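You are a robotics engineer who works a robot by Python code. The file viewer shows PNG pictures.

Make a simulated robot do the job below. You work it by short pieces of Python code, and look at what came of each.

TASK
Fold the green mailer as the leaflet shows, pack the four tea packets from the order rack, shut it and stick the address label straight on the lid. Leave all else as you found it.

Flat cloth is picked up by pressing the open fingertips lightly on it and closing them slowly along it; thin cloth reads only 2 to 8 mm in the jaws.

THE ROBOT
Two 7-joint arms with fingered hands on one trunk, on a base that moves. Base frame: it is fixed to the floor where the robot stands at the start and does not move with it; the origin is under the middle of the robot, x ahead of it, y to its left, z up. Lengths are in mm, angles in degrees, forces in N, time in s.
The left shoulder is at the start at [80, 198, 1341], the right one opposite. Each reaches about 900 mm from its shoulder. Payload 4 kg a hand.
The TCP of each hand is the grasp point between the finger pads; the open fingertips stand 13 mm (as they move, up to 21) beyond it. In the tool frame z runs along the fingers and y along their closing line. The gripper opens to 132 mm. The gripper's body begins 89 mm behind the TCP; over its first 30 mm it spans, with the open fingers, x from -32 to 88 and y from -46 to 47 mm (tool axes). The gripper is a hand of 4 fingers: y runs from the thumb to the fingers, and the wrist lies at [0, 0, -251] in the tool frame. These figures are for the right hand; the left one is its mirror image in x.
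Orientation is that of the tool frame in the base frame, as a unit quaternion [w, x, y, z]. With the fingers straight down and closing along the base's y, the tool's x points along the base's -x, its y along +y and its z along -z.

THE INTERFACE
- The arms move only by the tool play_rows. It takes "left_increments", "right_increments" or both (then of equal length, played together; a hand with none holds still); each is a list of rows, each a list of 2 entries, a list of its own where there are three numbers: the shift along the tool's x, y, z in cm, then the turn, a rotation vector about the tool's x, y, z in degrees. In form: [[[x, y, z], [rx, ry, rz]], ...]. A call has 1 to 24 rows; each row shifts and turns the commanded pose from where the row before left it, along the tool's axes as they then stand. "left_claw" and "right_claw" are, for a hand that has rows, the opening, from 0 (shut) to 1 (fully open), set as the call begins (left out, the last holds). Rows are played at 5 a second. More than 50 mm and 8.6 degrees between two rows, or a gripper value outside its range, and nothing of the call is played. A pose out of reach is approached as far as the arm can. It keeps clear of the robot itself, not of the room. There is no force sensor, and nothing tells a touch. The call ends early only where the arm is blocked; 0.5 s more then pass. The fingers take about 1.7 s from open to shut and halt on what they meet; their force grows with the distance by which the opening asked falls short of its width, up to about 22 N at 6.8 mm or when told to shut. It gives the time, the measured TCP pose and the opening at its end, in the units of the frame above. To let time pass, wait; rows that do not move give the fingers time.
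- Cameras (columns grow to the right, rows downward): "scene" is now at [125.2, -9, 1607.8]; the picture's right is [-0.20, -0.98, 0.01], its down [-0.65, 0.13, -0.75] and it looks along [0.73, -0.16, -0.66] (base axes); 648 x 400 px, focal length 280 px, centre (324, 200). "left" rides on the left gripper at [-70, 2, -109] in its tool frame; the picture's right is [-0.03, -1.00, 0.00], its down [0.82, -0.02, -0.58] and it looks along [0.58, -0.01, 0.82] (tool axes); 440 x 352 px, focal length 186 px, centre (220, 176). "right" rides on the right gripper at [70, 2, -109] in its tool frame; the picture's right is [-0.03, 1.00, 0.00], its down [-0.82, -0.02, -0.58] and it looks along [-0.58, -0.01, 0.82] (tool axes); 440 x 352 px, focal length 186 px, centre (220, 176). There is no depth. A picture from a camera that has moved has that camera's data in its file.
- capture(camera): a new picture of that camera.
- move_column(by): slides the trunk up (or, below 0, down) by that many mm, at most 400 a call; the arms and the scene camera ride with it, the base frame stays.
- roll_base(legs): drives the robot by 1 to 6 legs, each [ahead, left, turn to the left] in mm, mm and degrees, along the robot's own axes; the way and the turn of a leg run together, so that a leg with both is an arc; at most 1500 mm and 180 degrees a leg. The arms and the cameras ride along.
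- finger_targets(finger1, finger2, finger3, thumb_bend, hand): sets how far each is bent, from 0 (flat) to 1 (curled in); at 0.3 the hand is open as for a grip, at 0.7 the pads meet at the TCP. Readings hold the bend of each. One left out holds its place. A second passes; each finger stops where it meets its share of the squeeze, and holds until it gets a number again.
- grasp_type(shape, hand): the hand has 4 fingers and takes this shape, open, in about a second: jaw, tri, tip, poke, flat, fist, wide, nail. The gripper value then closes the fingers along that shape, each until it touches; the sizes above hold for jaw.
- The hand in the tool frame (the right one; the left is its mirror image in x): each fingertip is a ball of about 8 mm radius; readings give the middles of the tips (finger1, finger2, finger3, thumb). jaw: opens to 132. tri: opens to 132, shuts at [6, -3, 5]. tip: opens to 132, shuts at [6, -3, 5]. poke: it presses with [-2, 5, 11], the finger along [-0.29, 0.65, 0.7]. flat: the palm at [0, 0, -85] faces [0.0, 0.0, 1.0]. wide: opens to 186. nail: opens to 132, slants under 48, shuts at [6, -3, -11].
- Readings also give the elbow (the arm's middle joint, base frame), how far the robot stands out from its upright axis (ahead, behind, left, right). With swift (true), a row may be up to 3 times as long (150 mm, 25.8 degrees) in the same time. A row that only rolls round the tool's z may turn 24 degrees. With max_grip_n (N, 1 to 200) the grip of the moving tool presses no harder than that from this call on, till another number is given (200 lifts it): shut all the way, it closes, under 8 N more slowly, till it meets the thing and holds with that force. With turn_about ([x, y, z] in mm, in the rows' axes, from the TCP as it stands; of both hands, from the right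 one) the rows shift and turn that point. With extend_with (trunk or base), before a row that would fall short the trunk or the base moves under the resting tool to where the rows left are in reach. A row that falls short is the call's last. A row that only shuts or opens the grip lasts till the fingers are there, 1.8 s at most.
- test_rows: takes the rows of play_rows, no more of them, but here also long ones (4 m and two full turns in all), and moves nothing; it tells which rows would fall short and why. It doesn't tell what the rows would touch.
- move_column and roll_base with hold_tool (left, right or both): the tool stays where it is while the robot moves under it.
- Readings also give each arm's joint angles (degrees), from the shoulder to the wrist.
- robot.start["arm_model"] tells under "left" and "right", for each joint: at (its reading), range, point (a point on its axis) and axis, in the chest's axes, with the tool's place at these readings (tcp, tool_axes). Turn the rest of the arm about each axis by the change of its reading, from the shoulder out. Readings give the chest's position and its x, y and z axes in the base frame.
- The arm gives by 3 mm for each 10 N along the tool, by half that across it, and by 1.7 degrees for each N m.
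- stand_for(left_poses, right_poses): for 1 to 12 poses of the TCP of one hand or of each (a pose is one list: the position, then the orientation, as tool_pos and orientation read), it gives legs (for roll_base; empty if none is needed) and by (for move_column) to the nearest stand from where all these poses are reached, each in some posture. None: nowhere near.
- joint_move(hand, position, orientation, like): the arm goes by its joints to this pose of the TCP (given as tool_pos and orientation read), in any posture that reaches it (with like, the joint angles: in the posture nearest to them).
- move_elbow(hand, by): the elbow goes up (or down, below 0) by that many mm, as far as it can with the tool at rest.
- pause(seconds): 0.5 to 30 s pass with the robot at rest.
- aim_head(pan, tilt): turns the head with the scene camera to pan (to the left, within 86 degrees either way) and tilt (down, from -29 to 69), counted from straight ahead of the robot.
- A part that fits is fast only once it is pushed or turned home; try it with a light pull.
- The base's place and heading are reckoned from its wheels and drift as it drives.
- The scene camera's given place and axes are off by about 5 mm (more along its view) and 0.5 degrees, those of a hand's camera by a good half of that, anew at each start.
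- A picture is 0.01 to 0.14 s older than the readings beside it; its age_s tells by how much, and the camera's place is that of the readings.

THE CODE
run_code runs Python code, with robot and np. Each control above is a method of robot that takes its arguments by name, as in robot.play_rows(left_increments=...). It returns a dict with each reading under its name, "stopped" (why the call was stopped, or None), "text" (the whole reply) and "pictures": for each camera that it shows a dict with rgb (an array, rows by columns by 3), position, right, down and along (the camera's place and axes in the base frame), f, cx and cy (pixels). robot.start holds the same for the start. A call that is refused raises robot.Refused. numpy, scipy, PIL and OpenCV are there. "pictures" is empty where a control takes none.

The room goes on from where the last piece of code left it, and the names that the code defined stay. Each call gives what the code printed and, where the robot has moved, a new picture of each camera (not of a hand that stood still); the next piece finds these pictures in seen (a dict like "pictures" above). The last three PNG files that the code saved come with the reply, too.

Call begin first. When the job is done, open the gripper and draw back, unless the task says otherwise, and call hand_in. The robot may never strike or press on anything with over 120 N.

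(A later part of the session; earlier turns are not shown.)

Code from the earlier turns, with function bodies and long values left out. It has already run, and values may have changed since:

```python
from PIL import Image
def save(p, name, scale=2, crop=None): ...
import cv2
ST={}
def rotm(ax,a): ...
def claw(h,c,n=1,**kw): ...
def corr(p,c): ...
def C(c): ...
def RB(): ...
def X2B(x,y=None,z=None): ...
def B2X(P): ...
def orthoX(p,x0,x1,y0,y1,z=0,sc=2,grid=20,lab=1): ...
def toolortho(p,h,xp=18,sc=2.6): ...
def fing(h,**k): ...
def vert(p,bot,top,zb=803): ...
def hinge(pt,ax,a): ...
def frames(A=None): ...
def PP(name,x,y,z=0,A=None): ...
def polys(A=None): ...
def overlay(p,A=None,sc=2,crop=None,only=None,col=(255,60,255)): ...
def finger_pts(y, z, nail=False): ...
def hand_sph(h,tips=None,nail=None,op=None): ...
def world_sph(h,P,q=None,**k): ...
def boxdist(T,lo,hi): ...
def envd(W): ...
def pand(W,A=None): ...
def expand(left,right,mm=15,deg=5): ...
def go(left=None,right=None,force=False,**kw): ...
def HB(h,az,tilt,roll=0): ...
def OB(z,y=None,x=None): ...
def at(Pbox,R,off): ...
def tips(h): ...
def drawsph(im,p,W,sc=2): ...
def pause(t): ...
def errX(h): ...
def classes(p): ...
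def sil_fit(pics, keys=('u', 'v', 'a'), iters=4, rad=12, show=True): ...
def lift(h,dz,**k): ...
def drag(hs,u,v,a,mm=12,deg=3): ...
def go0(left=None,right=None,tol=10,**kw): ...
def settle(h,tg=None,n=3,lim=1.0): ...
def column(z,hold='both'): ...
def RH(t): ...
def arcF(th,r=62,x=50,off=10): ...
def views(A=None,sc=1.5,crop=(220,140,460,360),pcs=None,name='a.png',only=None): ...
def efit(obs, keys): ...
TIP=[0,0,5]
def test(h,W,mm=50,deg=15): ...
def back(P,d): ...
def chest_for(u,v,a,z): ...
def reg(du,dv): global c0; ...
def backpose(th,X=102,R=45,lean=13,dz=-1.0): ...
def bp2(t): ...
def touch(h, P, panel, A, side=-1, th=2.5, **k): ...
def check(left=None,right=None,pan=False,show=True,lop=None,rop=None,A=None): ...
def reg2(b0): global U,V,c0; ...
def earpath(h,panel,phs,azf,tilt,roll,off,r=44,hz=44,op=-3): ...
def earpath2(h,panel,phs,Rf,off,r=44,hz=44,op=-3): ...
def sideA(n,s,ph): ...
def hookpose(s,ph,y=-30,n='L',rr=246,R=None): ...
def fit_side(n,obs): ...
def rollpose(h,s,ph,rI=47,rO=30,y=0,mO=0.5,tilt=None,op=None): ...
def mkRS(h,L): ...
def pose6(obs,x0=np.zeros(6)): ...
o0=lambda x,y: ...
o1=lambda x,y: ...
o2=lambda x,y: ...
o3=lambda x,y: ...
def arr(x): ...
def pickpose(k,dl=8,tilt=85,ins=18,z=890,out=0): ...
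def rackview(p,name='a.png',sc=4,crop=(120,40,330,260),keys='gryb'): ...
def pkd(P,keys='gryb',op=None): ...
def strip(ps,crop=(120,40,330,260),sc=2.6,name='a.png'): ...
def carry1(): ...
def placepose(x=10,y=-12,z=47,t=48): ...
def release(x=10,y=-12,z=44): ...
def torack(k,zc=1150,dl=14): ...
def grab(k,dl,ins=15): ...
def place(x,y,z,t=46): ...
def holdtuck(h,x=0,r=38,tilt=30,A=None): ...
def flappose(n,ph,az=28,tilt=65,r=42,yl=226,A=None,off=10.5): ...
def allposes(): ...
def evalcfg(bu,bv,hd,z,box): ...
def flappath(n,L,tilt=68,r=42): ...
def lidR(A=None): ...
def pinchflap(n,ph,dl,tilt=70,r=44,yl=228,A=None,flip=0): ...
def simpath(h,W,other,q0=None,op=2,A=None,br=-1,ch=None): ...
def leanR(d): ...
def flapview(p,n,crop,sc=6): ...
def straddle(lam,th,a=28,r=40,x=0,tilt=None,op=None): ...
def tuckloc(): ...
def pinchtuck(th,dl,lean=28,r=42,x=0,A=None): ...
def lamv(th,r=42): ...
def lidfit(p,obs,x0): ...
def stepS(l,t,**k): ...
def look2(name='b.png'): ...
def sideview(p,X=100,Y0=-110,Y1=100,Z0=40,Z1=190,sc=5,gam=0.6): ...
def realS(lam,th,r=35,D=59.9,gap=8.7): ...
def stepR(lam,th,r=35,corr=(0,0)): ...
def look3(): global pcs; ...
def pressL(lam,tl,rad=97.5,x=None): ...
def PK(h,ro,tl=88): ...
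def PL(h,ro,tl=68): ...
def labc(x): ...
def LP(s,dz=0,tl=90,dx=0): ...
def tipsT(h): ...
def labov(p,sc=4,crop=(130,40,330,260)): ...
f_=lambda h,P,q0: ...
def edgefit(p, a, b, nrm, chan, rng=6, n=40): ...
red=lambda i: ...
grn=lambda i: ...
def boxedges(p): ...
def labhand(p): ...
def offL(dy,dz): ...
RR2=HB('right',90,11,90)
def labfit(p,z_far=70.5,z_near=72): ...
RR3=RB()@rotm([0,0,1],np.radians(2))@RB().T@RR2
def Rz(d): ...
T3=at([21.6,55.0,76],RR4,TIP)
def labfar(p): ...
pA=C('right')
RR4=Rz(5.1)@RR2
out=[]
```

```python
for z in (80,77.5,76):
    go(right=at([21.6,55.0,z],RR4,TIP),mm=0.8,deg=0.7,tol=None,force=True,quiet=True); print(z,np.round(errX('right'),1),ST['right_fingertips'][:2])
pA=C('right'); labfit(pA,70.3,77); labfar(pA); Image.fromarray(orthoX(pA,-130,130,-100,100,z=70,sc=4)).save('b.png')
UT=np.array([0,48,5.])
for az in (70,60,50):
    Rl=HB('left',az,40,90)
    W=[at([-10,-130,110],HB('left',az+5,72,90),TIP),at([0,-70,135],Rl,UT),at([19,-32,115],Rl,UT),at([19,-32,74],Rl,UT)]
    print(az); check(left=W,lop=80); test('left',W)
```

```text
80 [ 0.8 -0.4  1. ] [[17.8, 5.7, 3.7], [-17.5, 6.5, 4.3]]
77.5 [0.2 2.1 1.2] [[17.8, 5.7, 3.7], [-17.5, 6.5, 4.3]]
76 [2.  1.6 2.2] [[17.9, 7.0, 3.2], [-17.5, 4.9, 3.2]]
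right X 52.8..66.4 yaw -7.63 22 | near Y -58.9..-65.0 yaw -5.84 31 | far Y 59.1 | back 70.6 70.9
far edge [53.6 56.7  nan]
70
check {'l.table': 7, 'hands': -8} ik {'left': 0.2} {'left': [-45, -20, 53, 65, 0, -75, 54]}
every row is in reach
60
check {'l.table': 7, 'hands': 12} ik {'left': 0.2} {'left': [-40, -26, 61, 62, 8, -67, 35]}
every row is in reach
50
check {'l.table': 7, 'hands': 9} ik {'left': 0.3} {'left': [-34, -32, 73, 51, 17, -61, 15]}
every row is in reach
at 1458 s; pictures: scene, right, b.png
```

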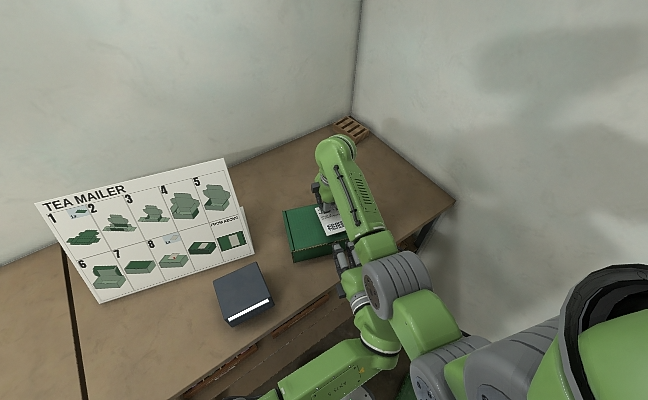

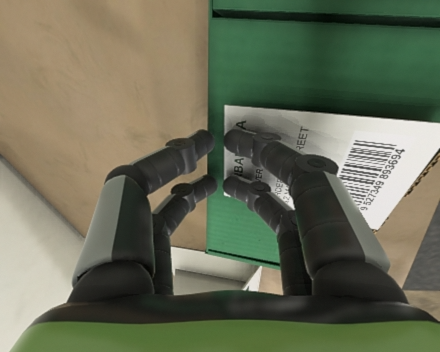

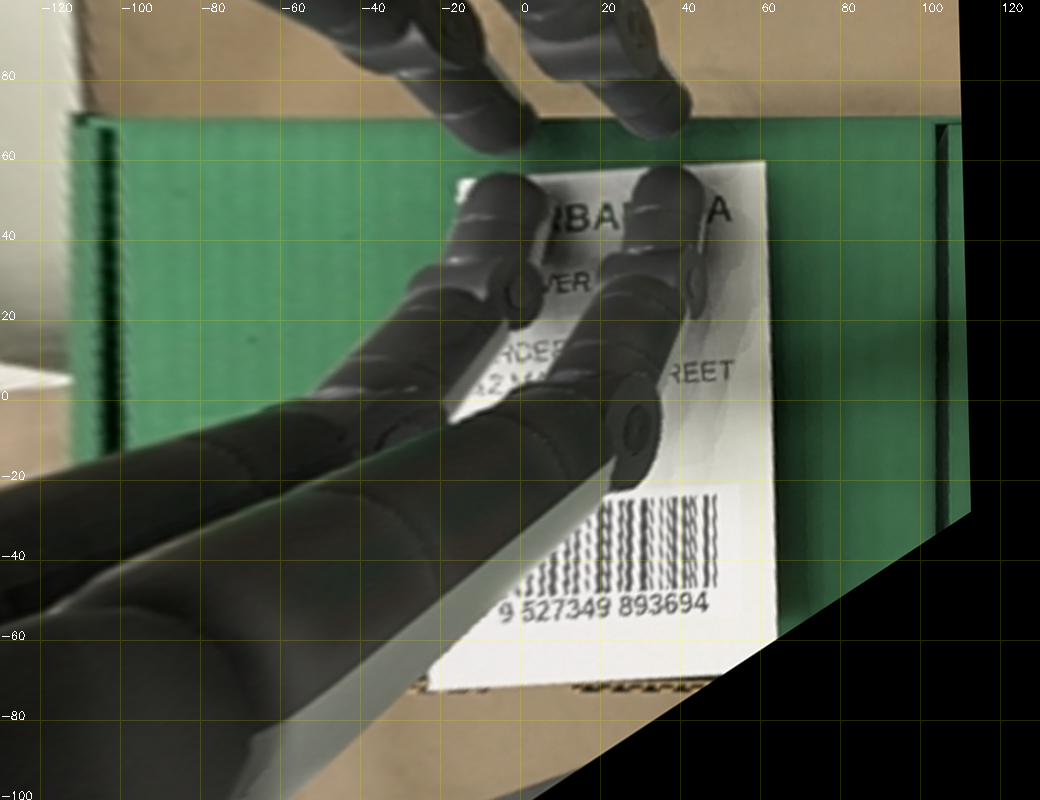

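```python
def labyaw(p):
    ys=[]
    for x0,x1 in ((2,19),(46,55)):
        e=edgefit(p,[x0,56.5,70.3],[x1,56.5,70.3],[0,1,0],red,5); ys.append(56.5+np.mean(e[:2]))
    b1=edgefit(p,[-95,71,70],[-55,71,70],[0,1,0],red,4); b2=edgefit(p,[50,71,70],[95,71,70],[0,1,0],red,4)
    bk=(np.mean(b2[:2])-np.mean(b1[:2]))/147.5
    r=edgefit(p,[59,42,70.5],[59,52,70.5],[1,0,0],red,6); g=edgefit(p,[103,30,70],[103,55,70],[1,0,0],lambda i:i[...,1],2.5)
    print('yaw %.2f'%np.degrees((ys[1]-ys[0])/40-bk),'back margin %.1f'%(71+(np.mean(b1[:2])+np.mean(b2[:2]))/2-np.mean(ys)),'right margin %.1f'%(103+np.mean(g[:2])-59-np.mean(r[:2])))
labyaw(pA)
RR5=Rz(1.9)@RR2
go(right=at([20.0,54.3,76],RR5,TIP),mm=0.7,deg=0.7,tol=None,force=True,quiet=True); print(np.round(errX('right'),1),ST['right_fingertips'][:2])
pA=C('right'); labyaw(pA); Image.fromarray(orthoX(pA,-130,130,-100,100,z=70,sc=4)).save('b.png')
```

```text
yaw 4.20 back margin 12.8 right margin 41.6
[ 1.   2.2 -0.1] [[19.0, 4.8, 2.7], [-17.7, 4.5, 3.1]]
yaw 1.51 back margin 13.6 right margin 43.0
at 1460 s; pictures: scene, right, b.png
```

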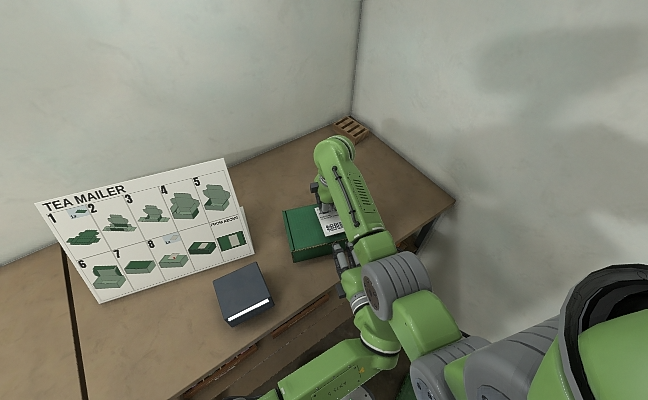

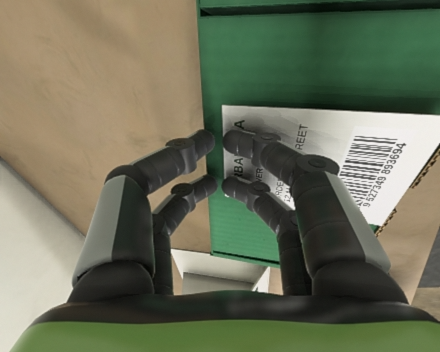

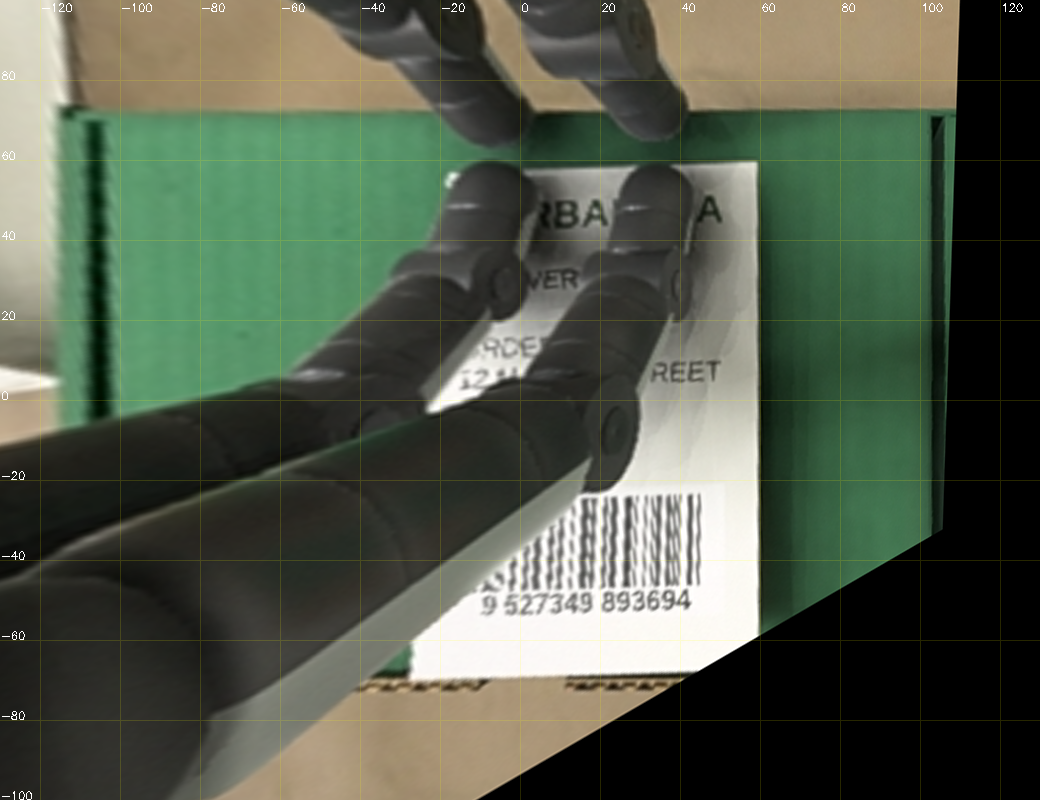

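```python
go(left=at([-10,-135,110],HB('left',65,72,90),TIP),mm=10,deg=4,tol=None,quiet=True)
claw('left',80/132,5)
Rl=HB('left',57,40,90)
W=[at([-15,-85,140],HB('left',57,52,90),UT),at([0,-60,130],Rl,UT),at([17,-36,112],Rl,UT)]
mn=check(left=W,lop=80); test('left',W)
if mn['hands']>5:
    go(left=W,mm=10,deg=3,tol=None,force=True,quiet=True); settle('left')
print(np.round(tips('left'),1),ST['left_fingertips'],np.round(errX('right'),1),ST['right_fingertips'][:2])
pA=C('right'); labyaw(pA); save(pA,'a.png',3); save(C('left'),'b.png',3)
```

```text
check {'hands': 15} ik {'left': 0.2} {'left': [-38, -30, 68, 63, 13, -72, 31]}
every row is in reach
[[  32.1  -46.5  111.5]
 [   2.6  -26.2  111.5]
 [ -37.8  -89.1   50.4]
 [  -7.9 -108.3   51.1]] [[-17.7, 47.7, 5.7], [18.1, 48.3, 6.3], [17.5, -48.2, 4.9], [-18.0, -47.6, 4.6]] [0.7 1.7 1.5] [[17.7, 10.9, 4.3], [-18.4, 5.8, 5.5]]
yaw -0.69 back margin 16.5 right margin 43.3
at 1469 s; pictures: scene, right, left, a.png, b.png
```

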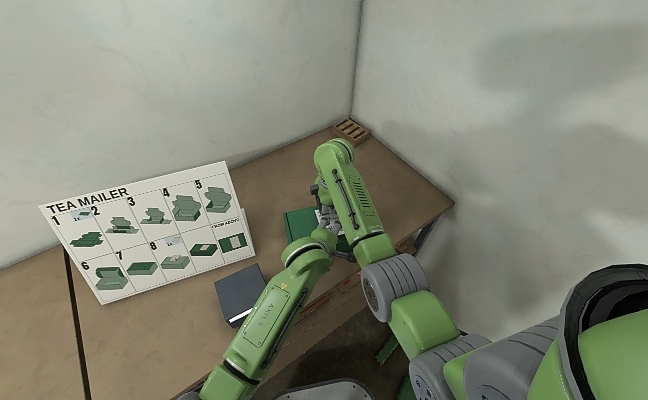

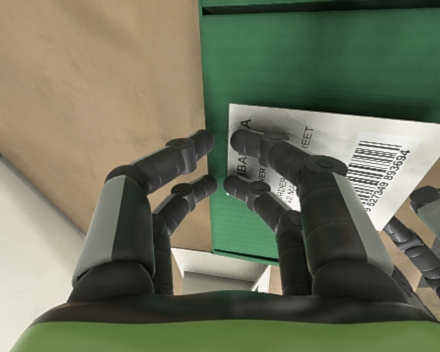

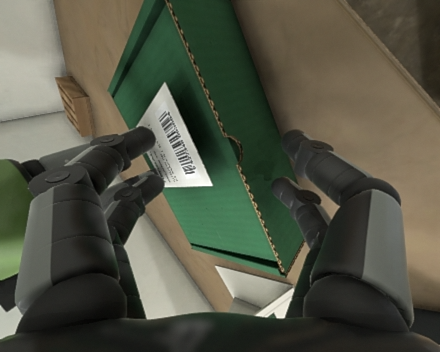

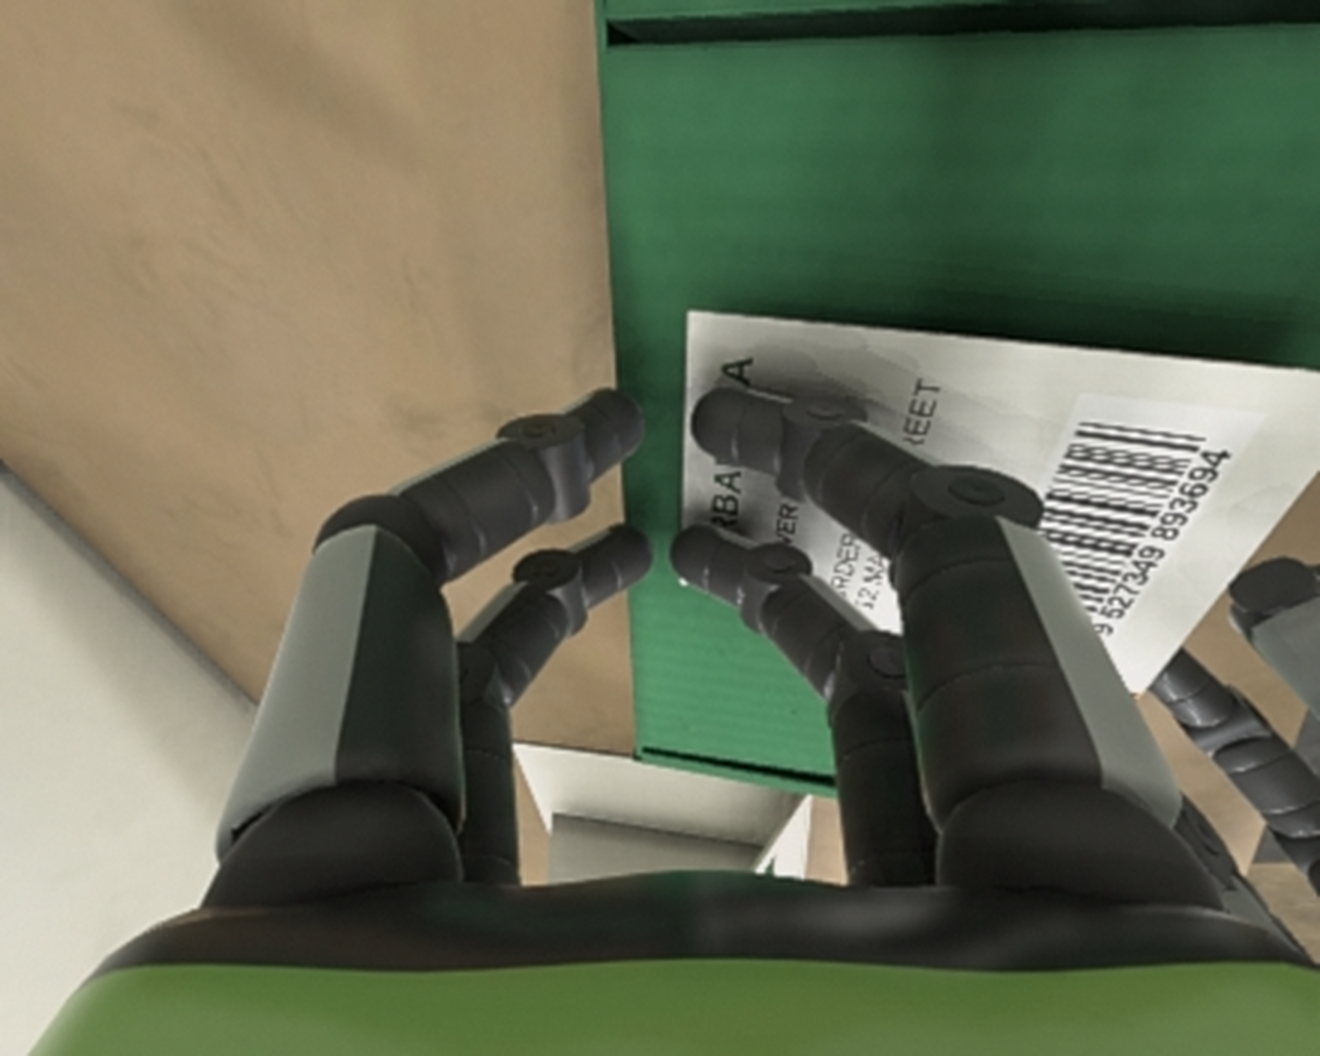

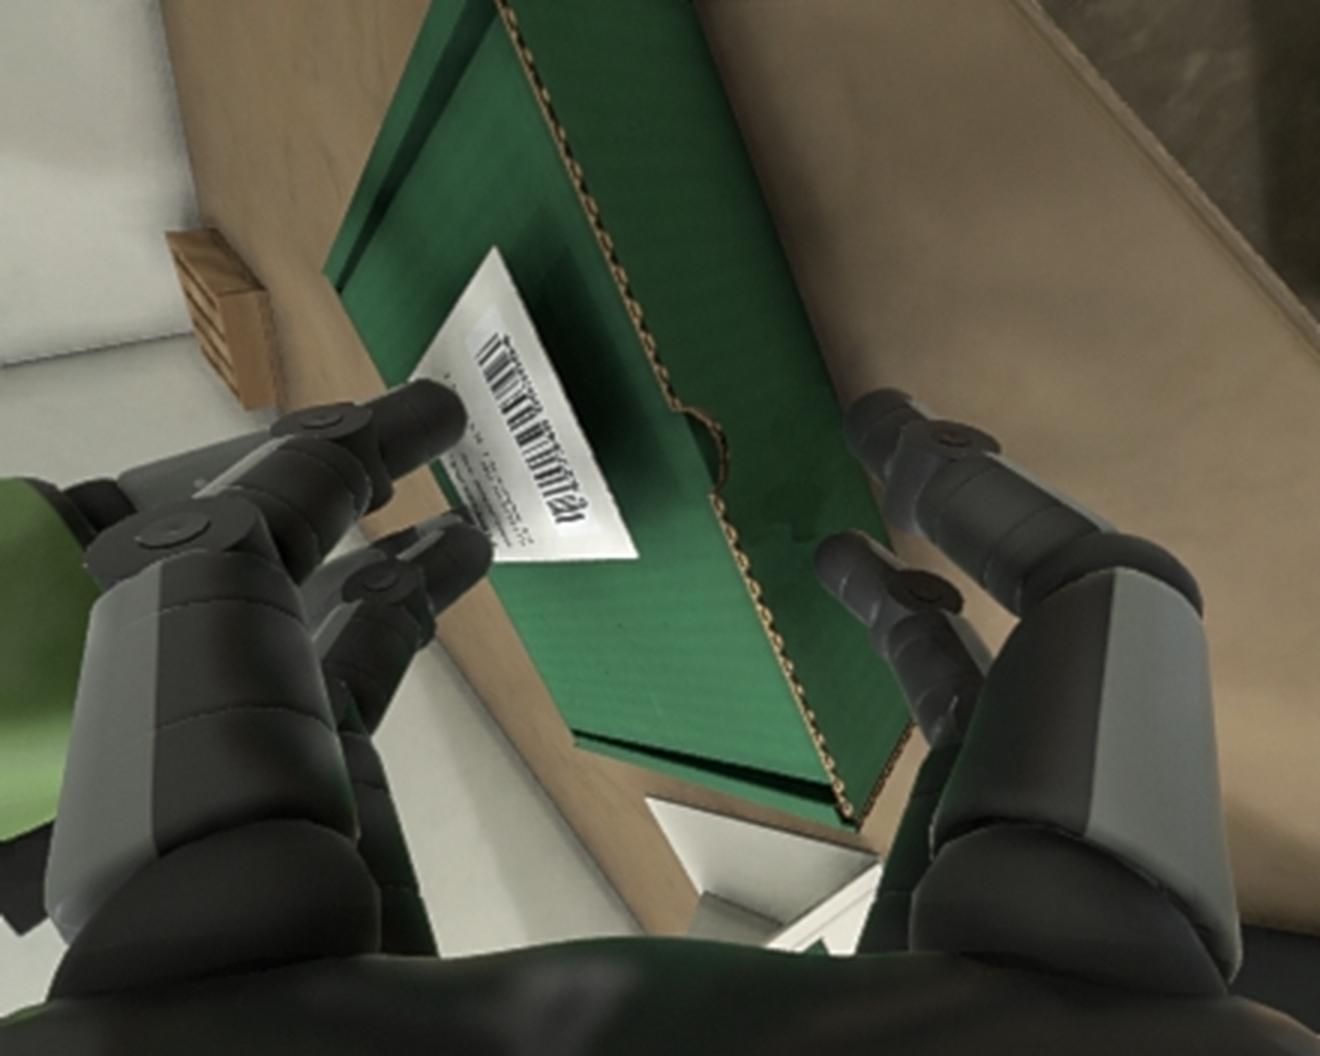

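```python
for i in range(6):
    pause(0.7); print(ST['right_fingertips'][:2],ST['right_bend'],np.round(errX('right'),1),end=' '); labyaw(C('right'))
```

```text
[[17.7, 10.9, 4.3], [-18.4, 5.8, 5.5]] [0.69, 0.71, 0.67, 0.65] [0.7 1.7 1.5] yaw -0.51 back margin 16.5 right margin 43.3
[[17.7, 10.9, 4.3], [-18.4, 5.8, 5.5]] [0.69, 0.71, 0.67, 0.65] [0.7 1.7 1.5] yaw -0.40 back margin 16.6 right margin 43.3
[[17.7, 10.9, 4.3], [-18.4, 5.8, 5.5]] [0.69, 0.71, 0.67, 0.65] [0.7 1.7 1.5] yaw -0.43 back margin 16.6 right margin 43.3
[[17.7, 10.9, 4.3], [-18.4, 5.8, 5.5]] [0.69, 0.71, 0.67, 0.65] [0.7 1.7 1.5] yaw -0.46 back margin 16.6 right margin 43.3
[[17.7, 10.9, 4.3], [-18.4, 5.8, 5.5]] [0.69, 0.71, 0.67, 0.65] [0.7 1.7 1.5] yaw -0.56 back margin 16.5 right margin 43.3
[[17.7, 10.9, 4.3], [-18.4, 5.8, 5.5]] [0.69, 0.71, 0.67, 0.65] [0.8 1.6 1.5] yaw -0.55 back margin 16.5 right margin 43.3
at 1473 s; pictures: scene
```

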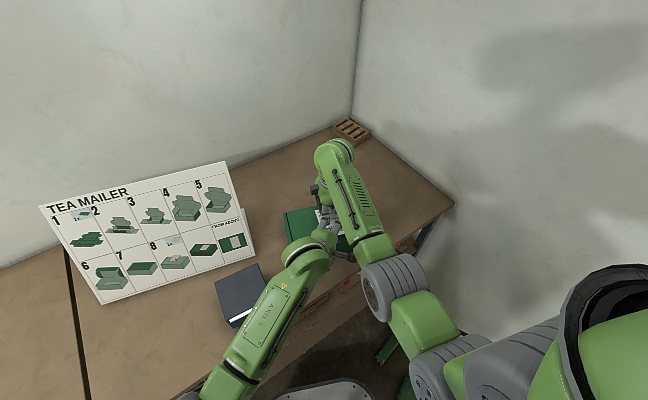

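```python
for z in (100,92,85):
    go(left=at([17,-36.5,z],Rl,UT),mm=2,deg=3,tol=None,force=True,quiet=True); print(z,np.round(errX('left'),1),np.round(tips('left')[:2].mean(0),1),np.round(errX('right'),1),ST['right_fingertips'][:2],end=' '); pA=C('right'); labyaw(pA)
Image.fromarray(orthoX(pA,-130,130,-100,100,z=70,sc=4)).save('a.png'); save(C('left'),'b.png',3)
```

```text
100 [-0.9  0.5 -0.6] [ 16.4 -35.4  98.7] [0.8 1.6 1.5] [[17.7, 10.9, 4.3], [-18.4, 5.8, 5.5]] yaw -0.31 back margin 16.6 right margin 43.3
92 [-1.7 -0.2 -0.2] [ 15.6 -36.1  91.1] [0.8 1.6 1.5] [[17.7, 10.9, 4.3], [-18.4, 5.8, 5.5]] yaw -0.52 back margin 16.6 right margin 43.3
85 [-1.3  1.7 -0.1] [ 15.9 -34.2  84.2] [0.6 2.2 1.2] [[18.2, 2.9, 3.3], [-18.0, 5.3, 3.6]] yaw -4.07 back margin 13.9 right margin 42.5
at 1477 s; pictures: scene, right, left, a.png, b.png
```

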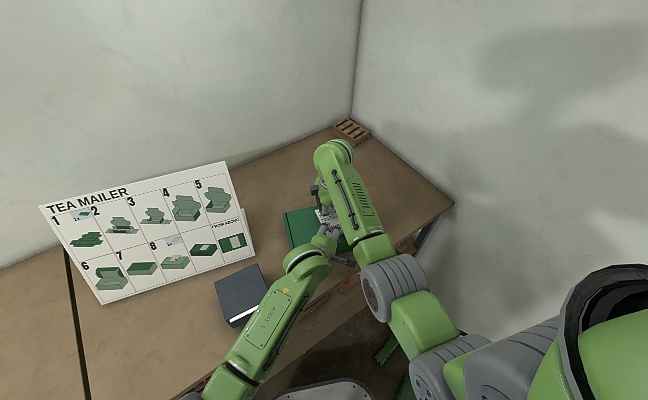

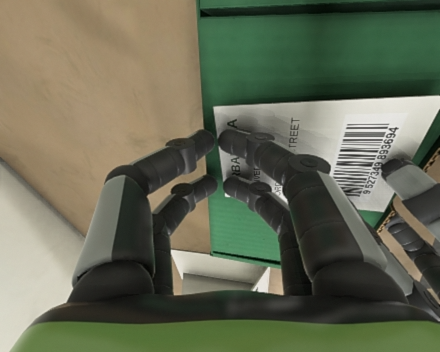

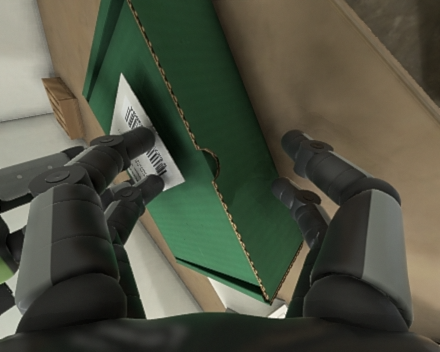

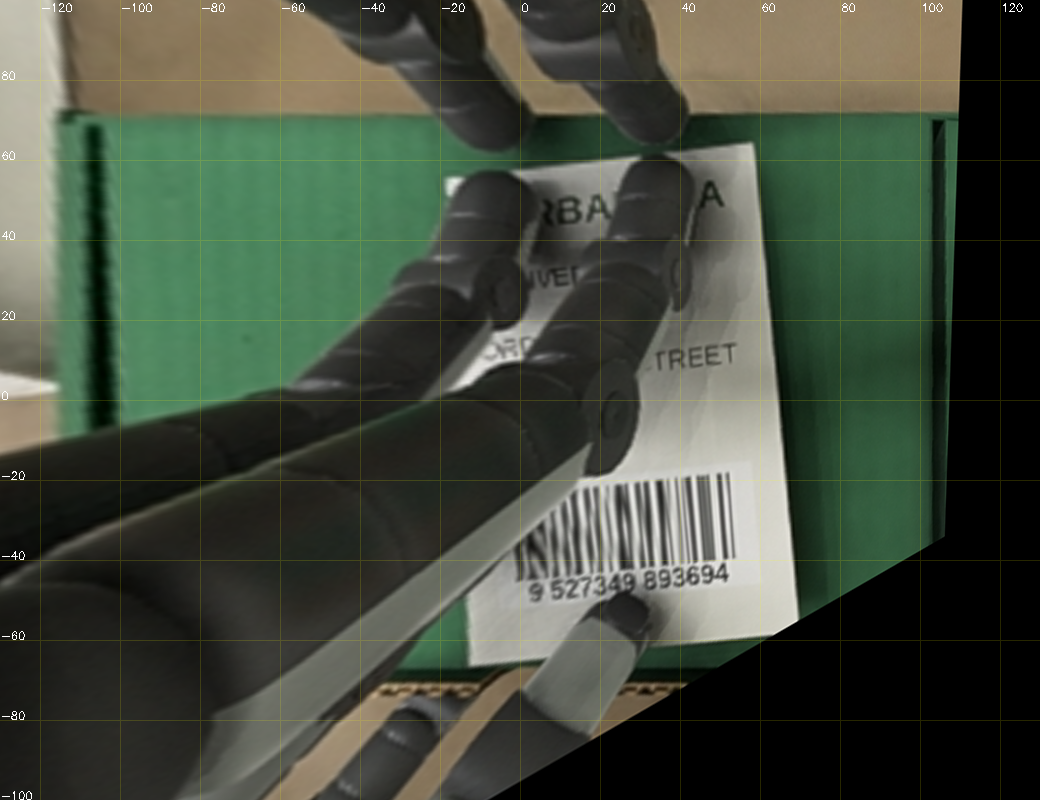

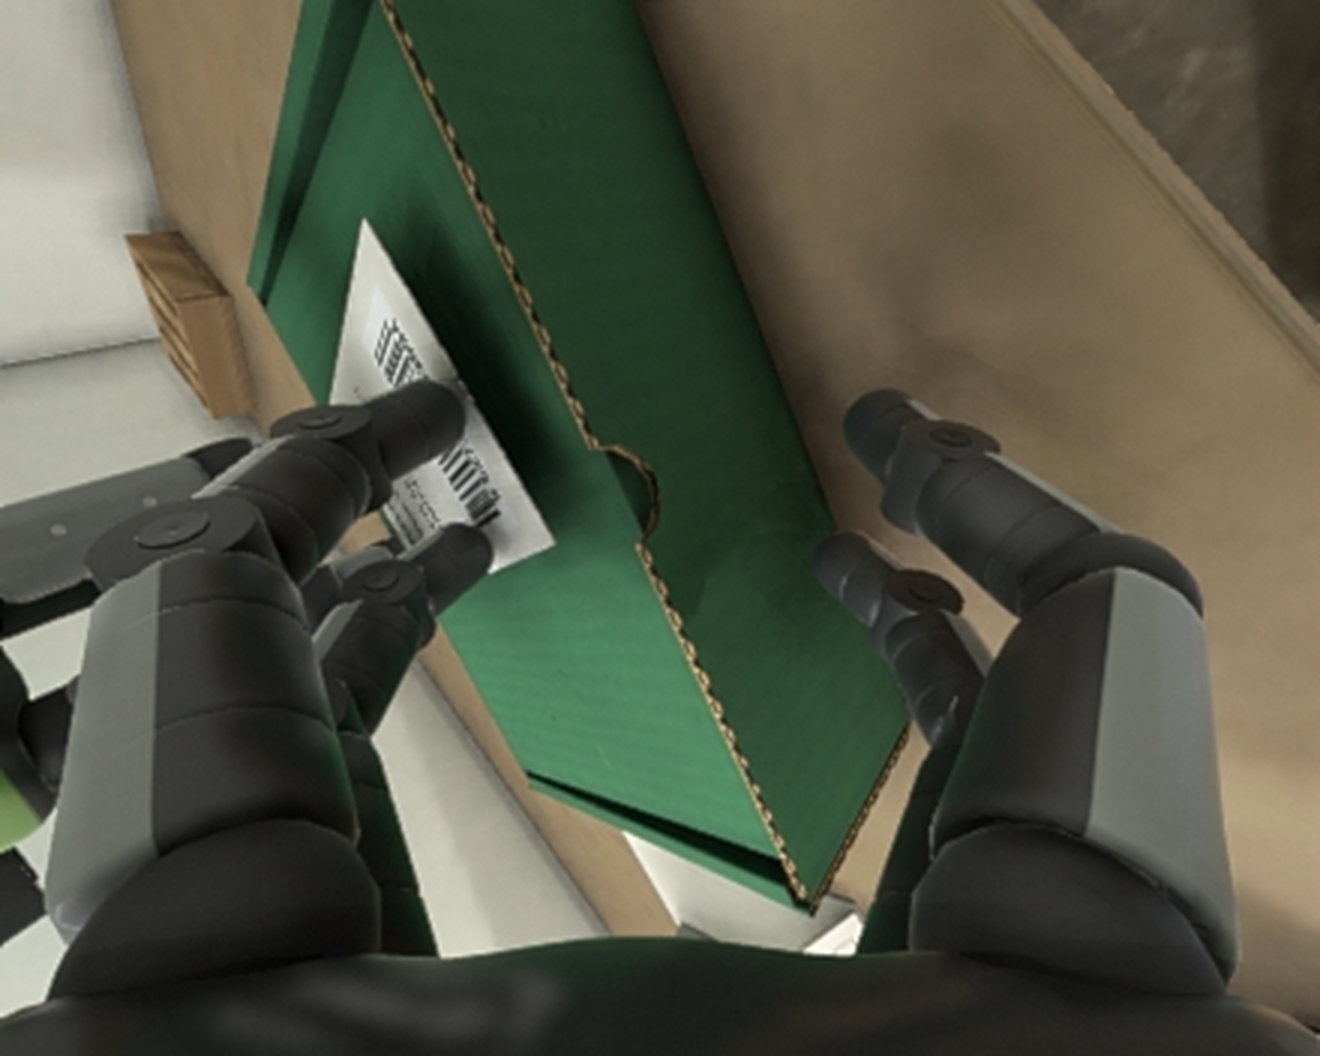

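```python
go(left=at([17,-36.5,101],Rl,UT),mm=3,deg=3,tol=None,force=True,quiet=True)
def labyaw(p,show=True):
    ys=[]
    for x0,x1 in ((4,17),(47,54)):
        e=edgefit(p,[x0,56.5,70.3],[x1,56.5,70.3],[0,1,0],red,9); ys.append(56.5+np.mean(e[:2]))
    b1=edgefit(p,[-95,71,70],[-55,71,70],[0,1,0],red,4); b2=edgefit(p,[50,71,70],[95,71,70],[0,1,0],red,4)
    bk=(np.mean(b2[:2])-np.mean(b1[:2]))/147.5
    r=edgefit(p,[59,40,70.5],[59,48,70.5],[1,0,0],red,8); g=edgefit(p,[103,30,70],[103,55,70],[1,0,0],lambda i:i[...,1],2.5)
    o=np.degrees((ys[1]-ys[0])/40-bk),71+(np.mean(b1[:2])+np.mean(b2[:2]))/2-np.mean(ys),103+np.mean(g[:2])-59-np.mean(r[:2])
    print('yaw %.2f back margin %.1f right margin %.1f'%o); return o
labyaw(C('right'))
fing('right',finger1=0.67,finger2=0.685,finger3=0.62,thumb_bend=0.62); labyaw(C('right'))
for i in range(2): pause(1); print(ST['right_fingertips'][:2],np.round(errX('right'),1),end=' '); pA=C('right'); labyaw(pA)
Image.fromarray(orthoX(pA,-130,130,-100,100,z=70,sc=4)).save('a.png'); save(C('left'),'b.png',3)
```

```text
yaw 1.42 back margin 12.7 right margin 43.3
[0.69, 0.71, 0.62, 0.62] [[18.3, 10.4, 3.6], [-18.1, 4.8, 3.6], [-18.1, -21.6, 5.2], [17.9, -21.3, 5.9]]
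yaw 0.95 back margin 18.3 right margin 42.6
[[17.7, 18.2, 3.3], [-18.3, 11.9, 4.0]] [1.8 2.1 2.9] yaw -1.54 back margin 21.6 right margin 42.8
[[18.0, 12.2, 3.3], [-18.0, 7.3, 4.5]] [0.4 1.3 2.3] yaw 1.00 back margin 17.4 right margin 42.6
at 1482 s; pictures: scene, right, left, a.png, b.png
```

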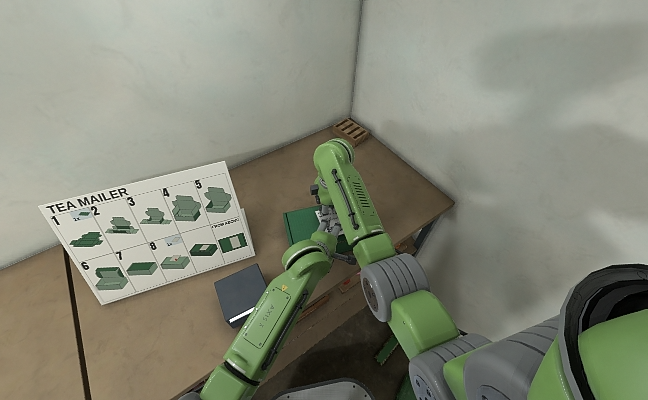

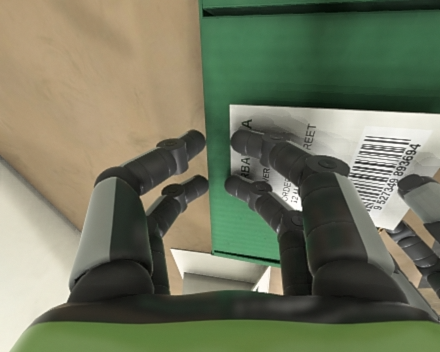

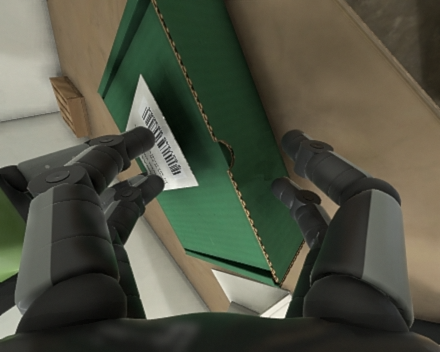

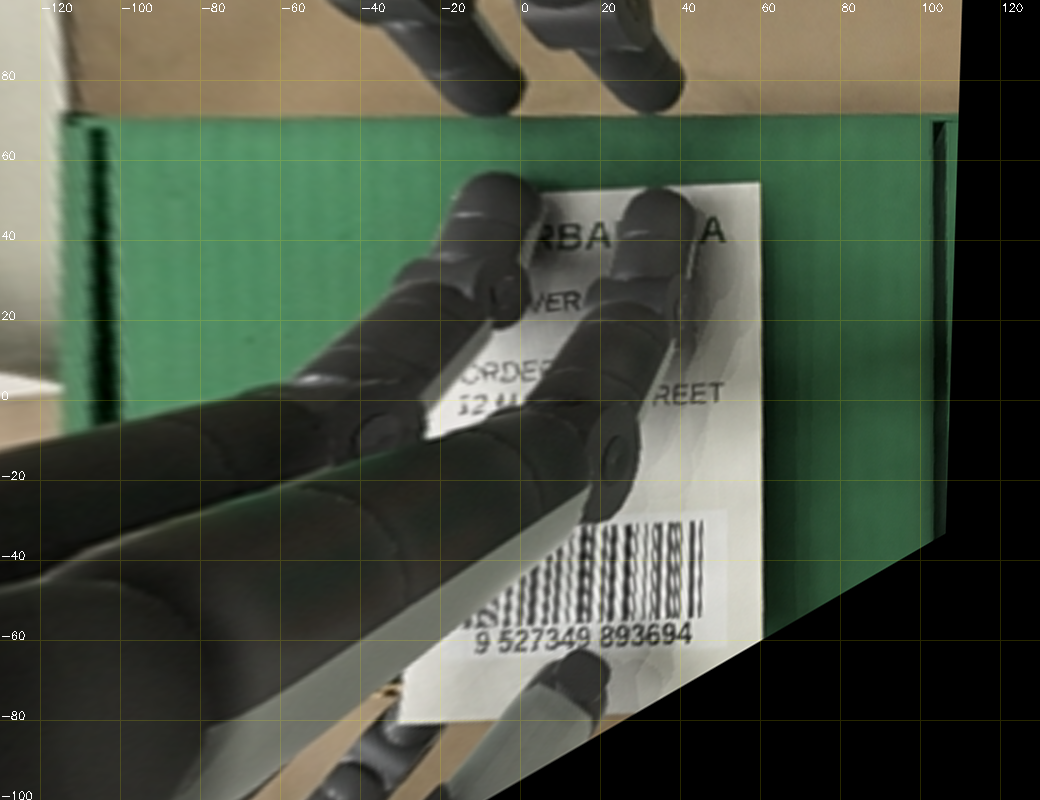

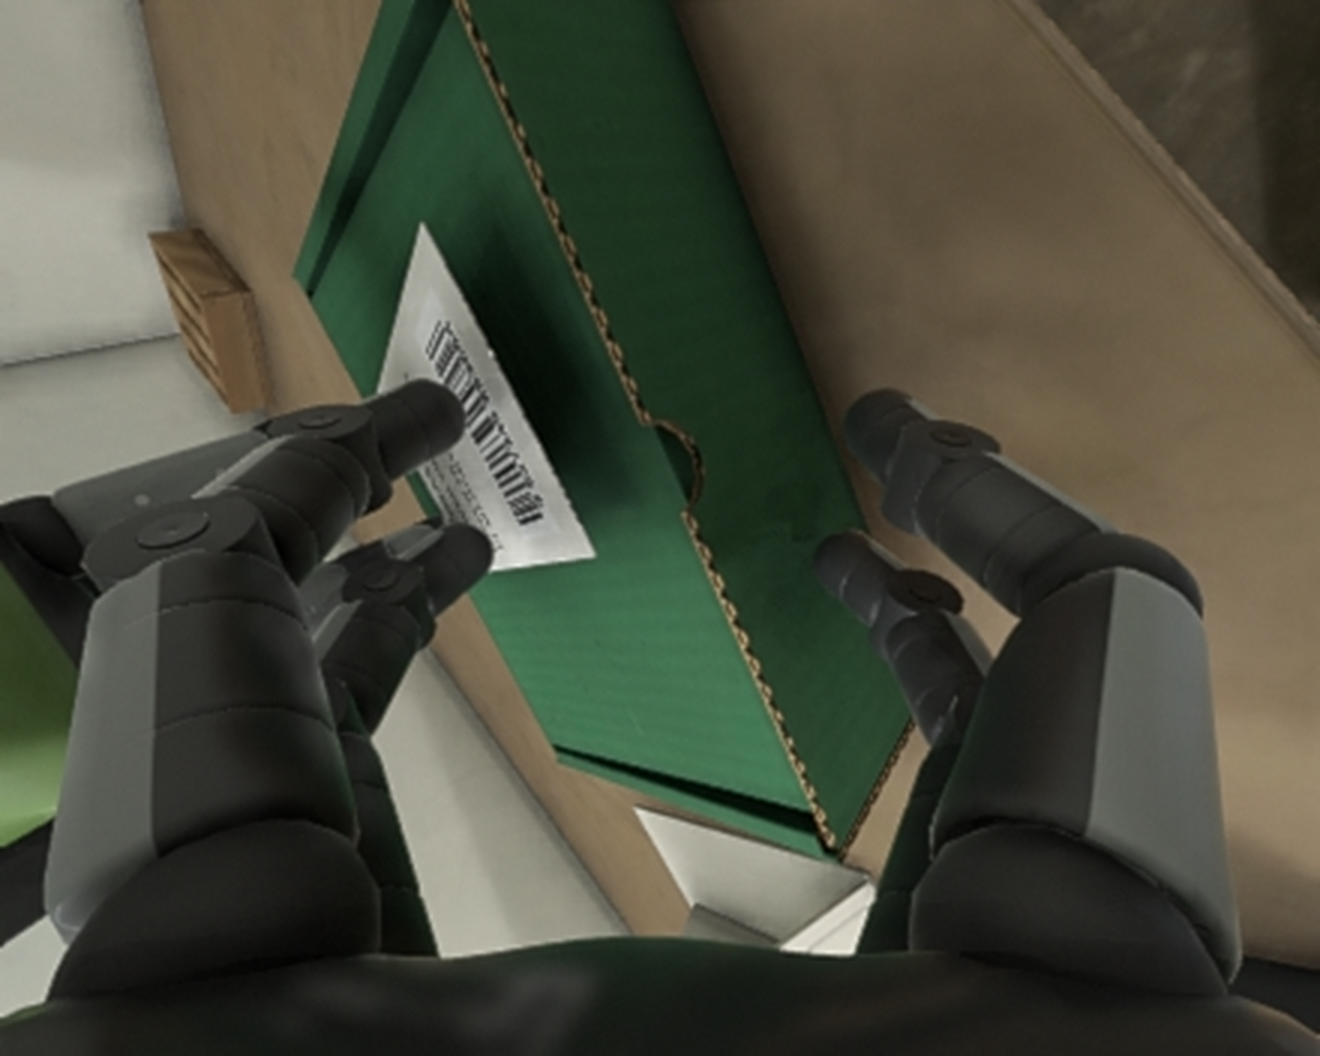

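```python
go(left=at([17,-36.5,108],Rl,UT),right=at([20.0,55.5,79.5],RR5,TIP),mm=1.5,deg=3,tol=None,force=True,quiet=True)
for i in range(5): pause(1.2); print(ST['right_fingertips'][:2],np.round(errX('right'),1),end=' '); pA=C('right'); labyaw(pA)
print(np.round(tips('right'),1))
Image.fromarray(orthoX(pA,-130,130,-100,100,z=70,sc=4)).save('a.png'); save(C('left'),'b.png',3)
```

```text
[[18.2, 14.7, 2.5], [-18.4, 12.1, 3.4]] [-0.1  0.4 -1.4] yaw -3.64 back margin 21.4 right margin 44.2
[[17.9, 18.0, 3.4], [-18.0, 13.0, 5.0]] [-0.9  1.   0.2] yaw -6.08 back margin 22.7 right margin 44.1
[[18.2, 18.7, 4.3], [-18.0, 13.0, 5.0]] [-0.9  0.8  0.3] yaw -5.62 back margin 23.0 right margin 44.1
[[18.2, 18.7, 4.3], [-18.0, 13.0, 5.0]] [-0.9  0.8  0.3] yaw -6.22 back margin 22.8 right margin 44.1
[[18.2, 18.7, 4.3], [-18.0, 13.0, 5.0]] [-0.9  0.8  0.3] yaw -6.05 back margin 22.8 right margin 44.1
[[37.9 38.4 76.8]
 [ 1.5 43.  77.2]
 [ 0.4 77.  83.8]
 [36.4 77.9 83.1]]
at 1490 s; pictures: scene, right, left, a.png, b.png
```

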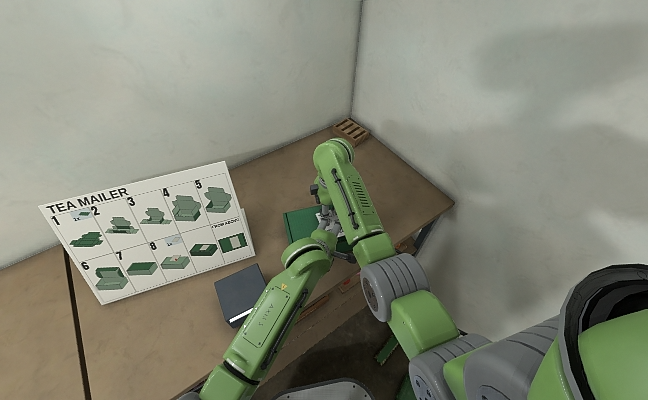

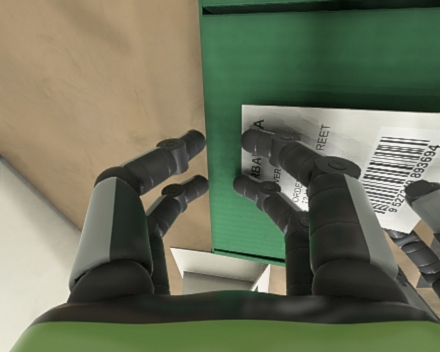

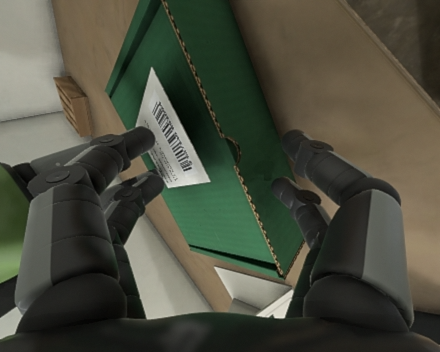

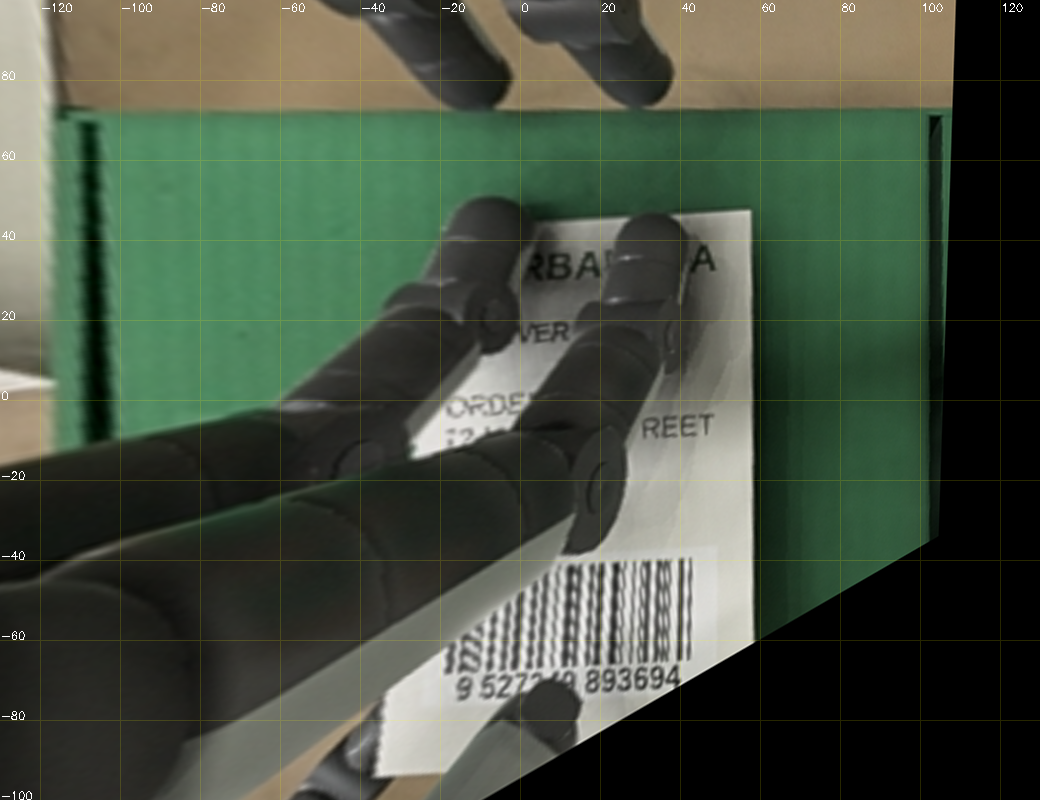

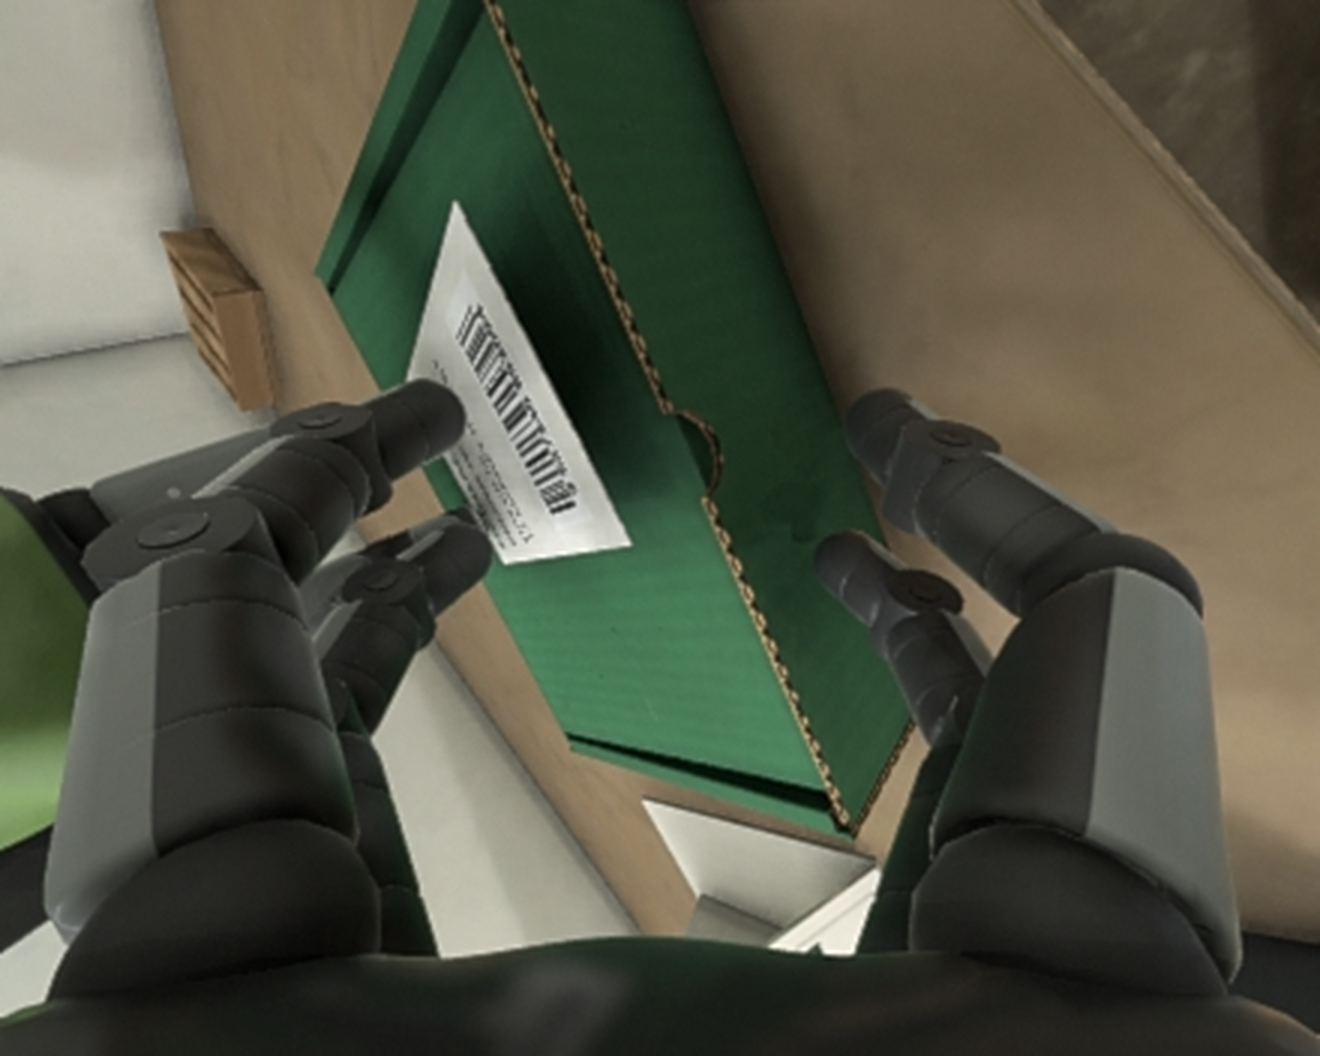

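```python
RR6=Rz(-0.4)@RR2
go(left=at([17,-36.5,110],Rl,UT),right=at([21.0,65.3,81],RR6,TIP),mm=1.5,deg=0.8,tol=None,force=True,quiet=True)
for i in range(3): pause(1.0); print(ST['right_fingertips'][:2],np.round(errX('right'),1),end=' '); pA=C('right'); labyaw(pA)
print(np.round(tips('right'),1))
Image.fromarray(orthoX(pA,-130,130,-100,100,z=70,sc=4)).save('a.png'); save(C('left'),'b.png',3)
```

```text
[[18.2, 18.7, 4.3], [-17.4, 10.6, 5.3]] [1.1 2.3 0.7] yaw 2.80 back margin 17.3 right margin 43.6
[[18.3, 19.1, 5.0], [-17.4, 10.6, 5.3]] [1.1 2.3 0.9] yaw 5.94 back margin 17.3 right margin 43.2
[[18.2, 13.3, 5.8], [-17.4, 10.6, 5.3]] [1.1 2.3 0.7] yaw 8.38 back margin 10.8 right margin 40.8
[[40.1 54.5 78.4]
 [ 4.6 57.5 79.3]
 [ 4.3 89.1 85.6]
 [40.2 88.5 85. ]]
at 1495 s; pictures: scene, right, a.png, b.png
```

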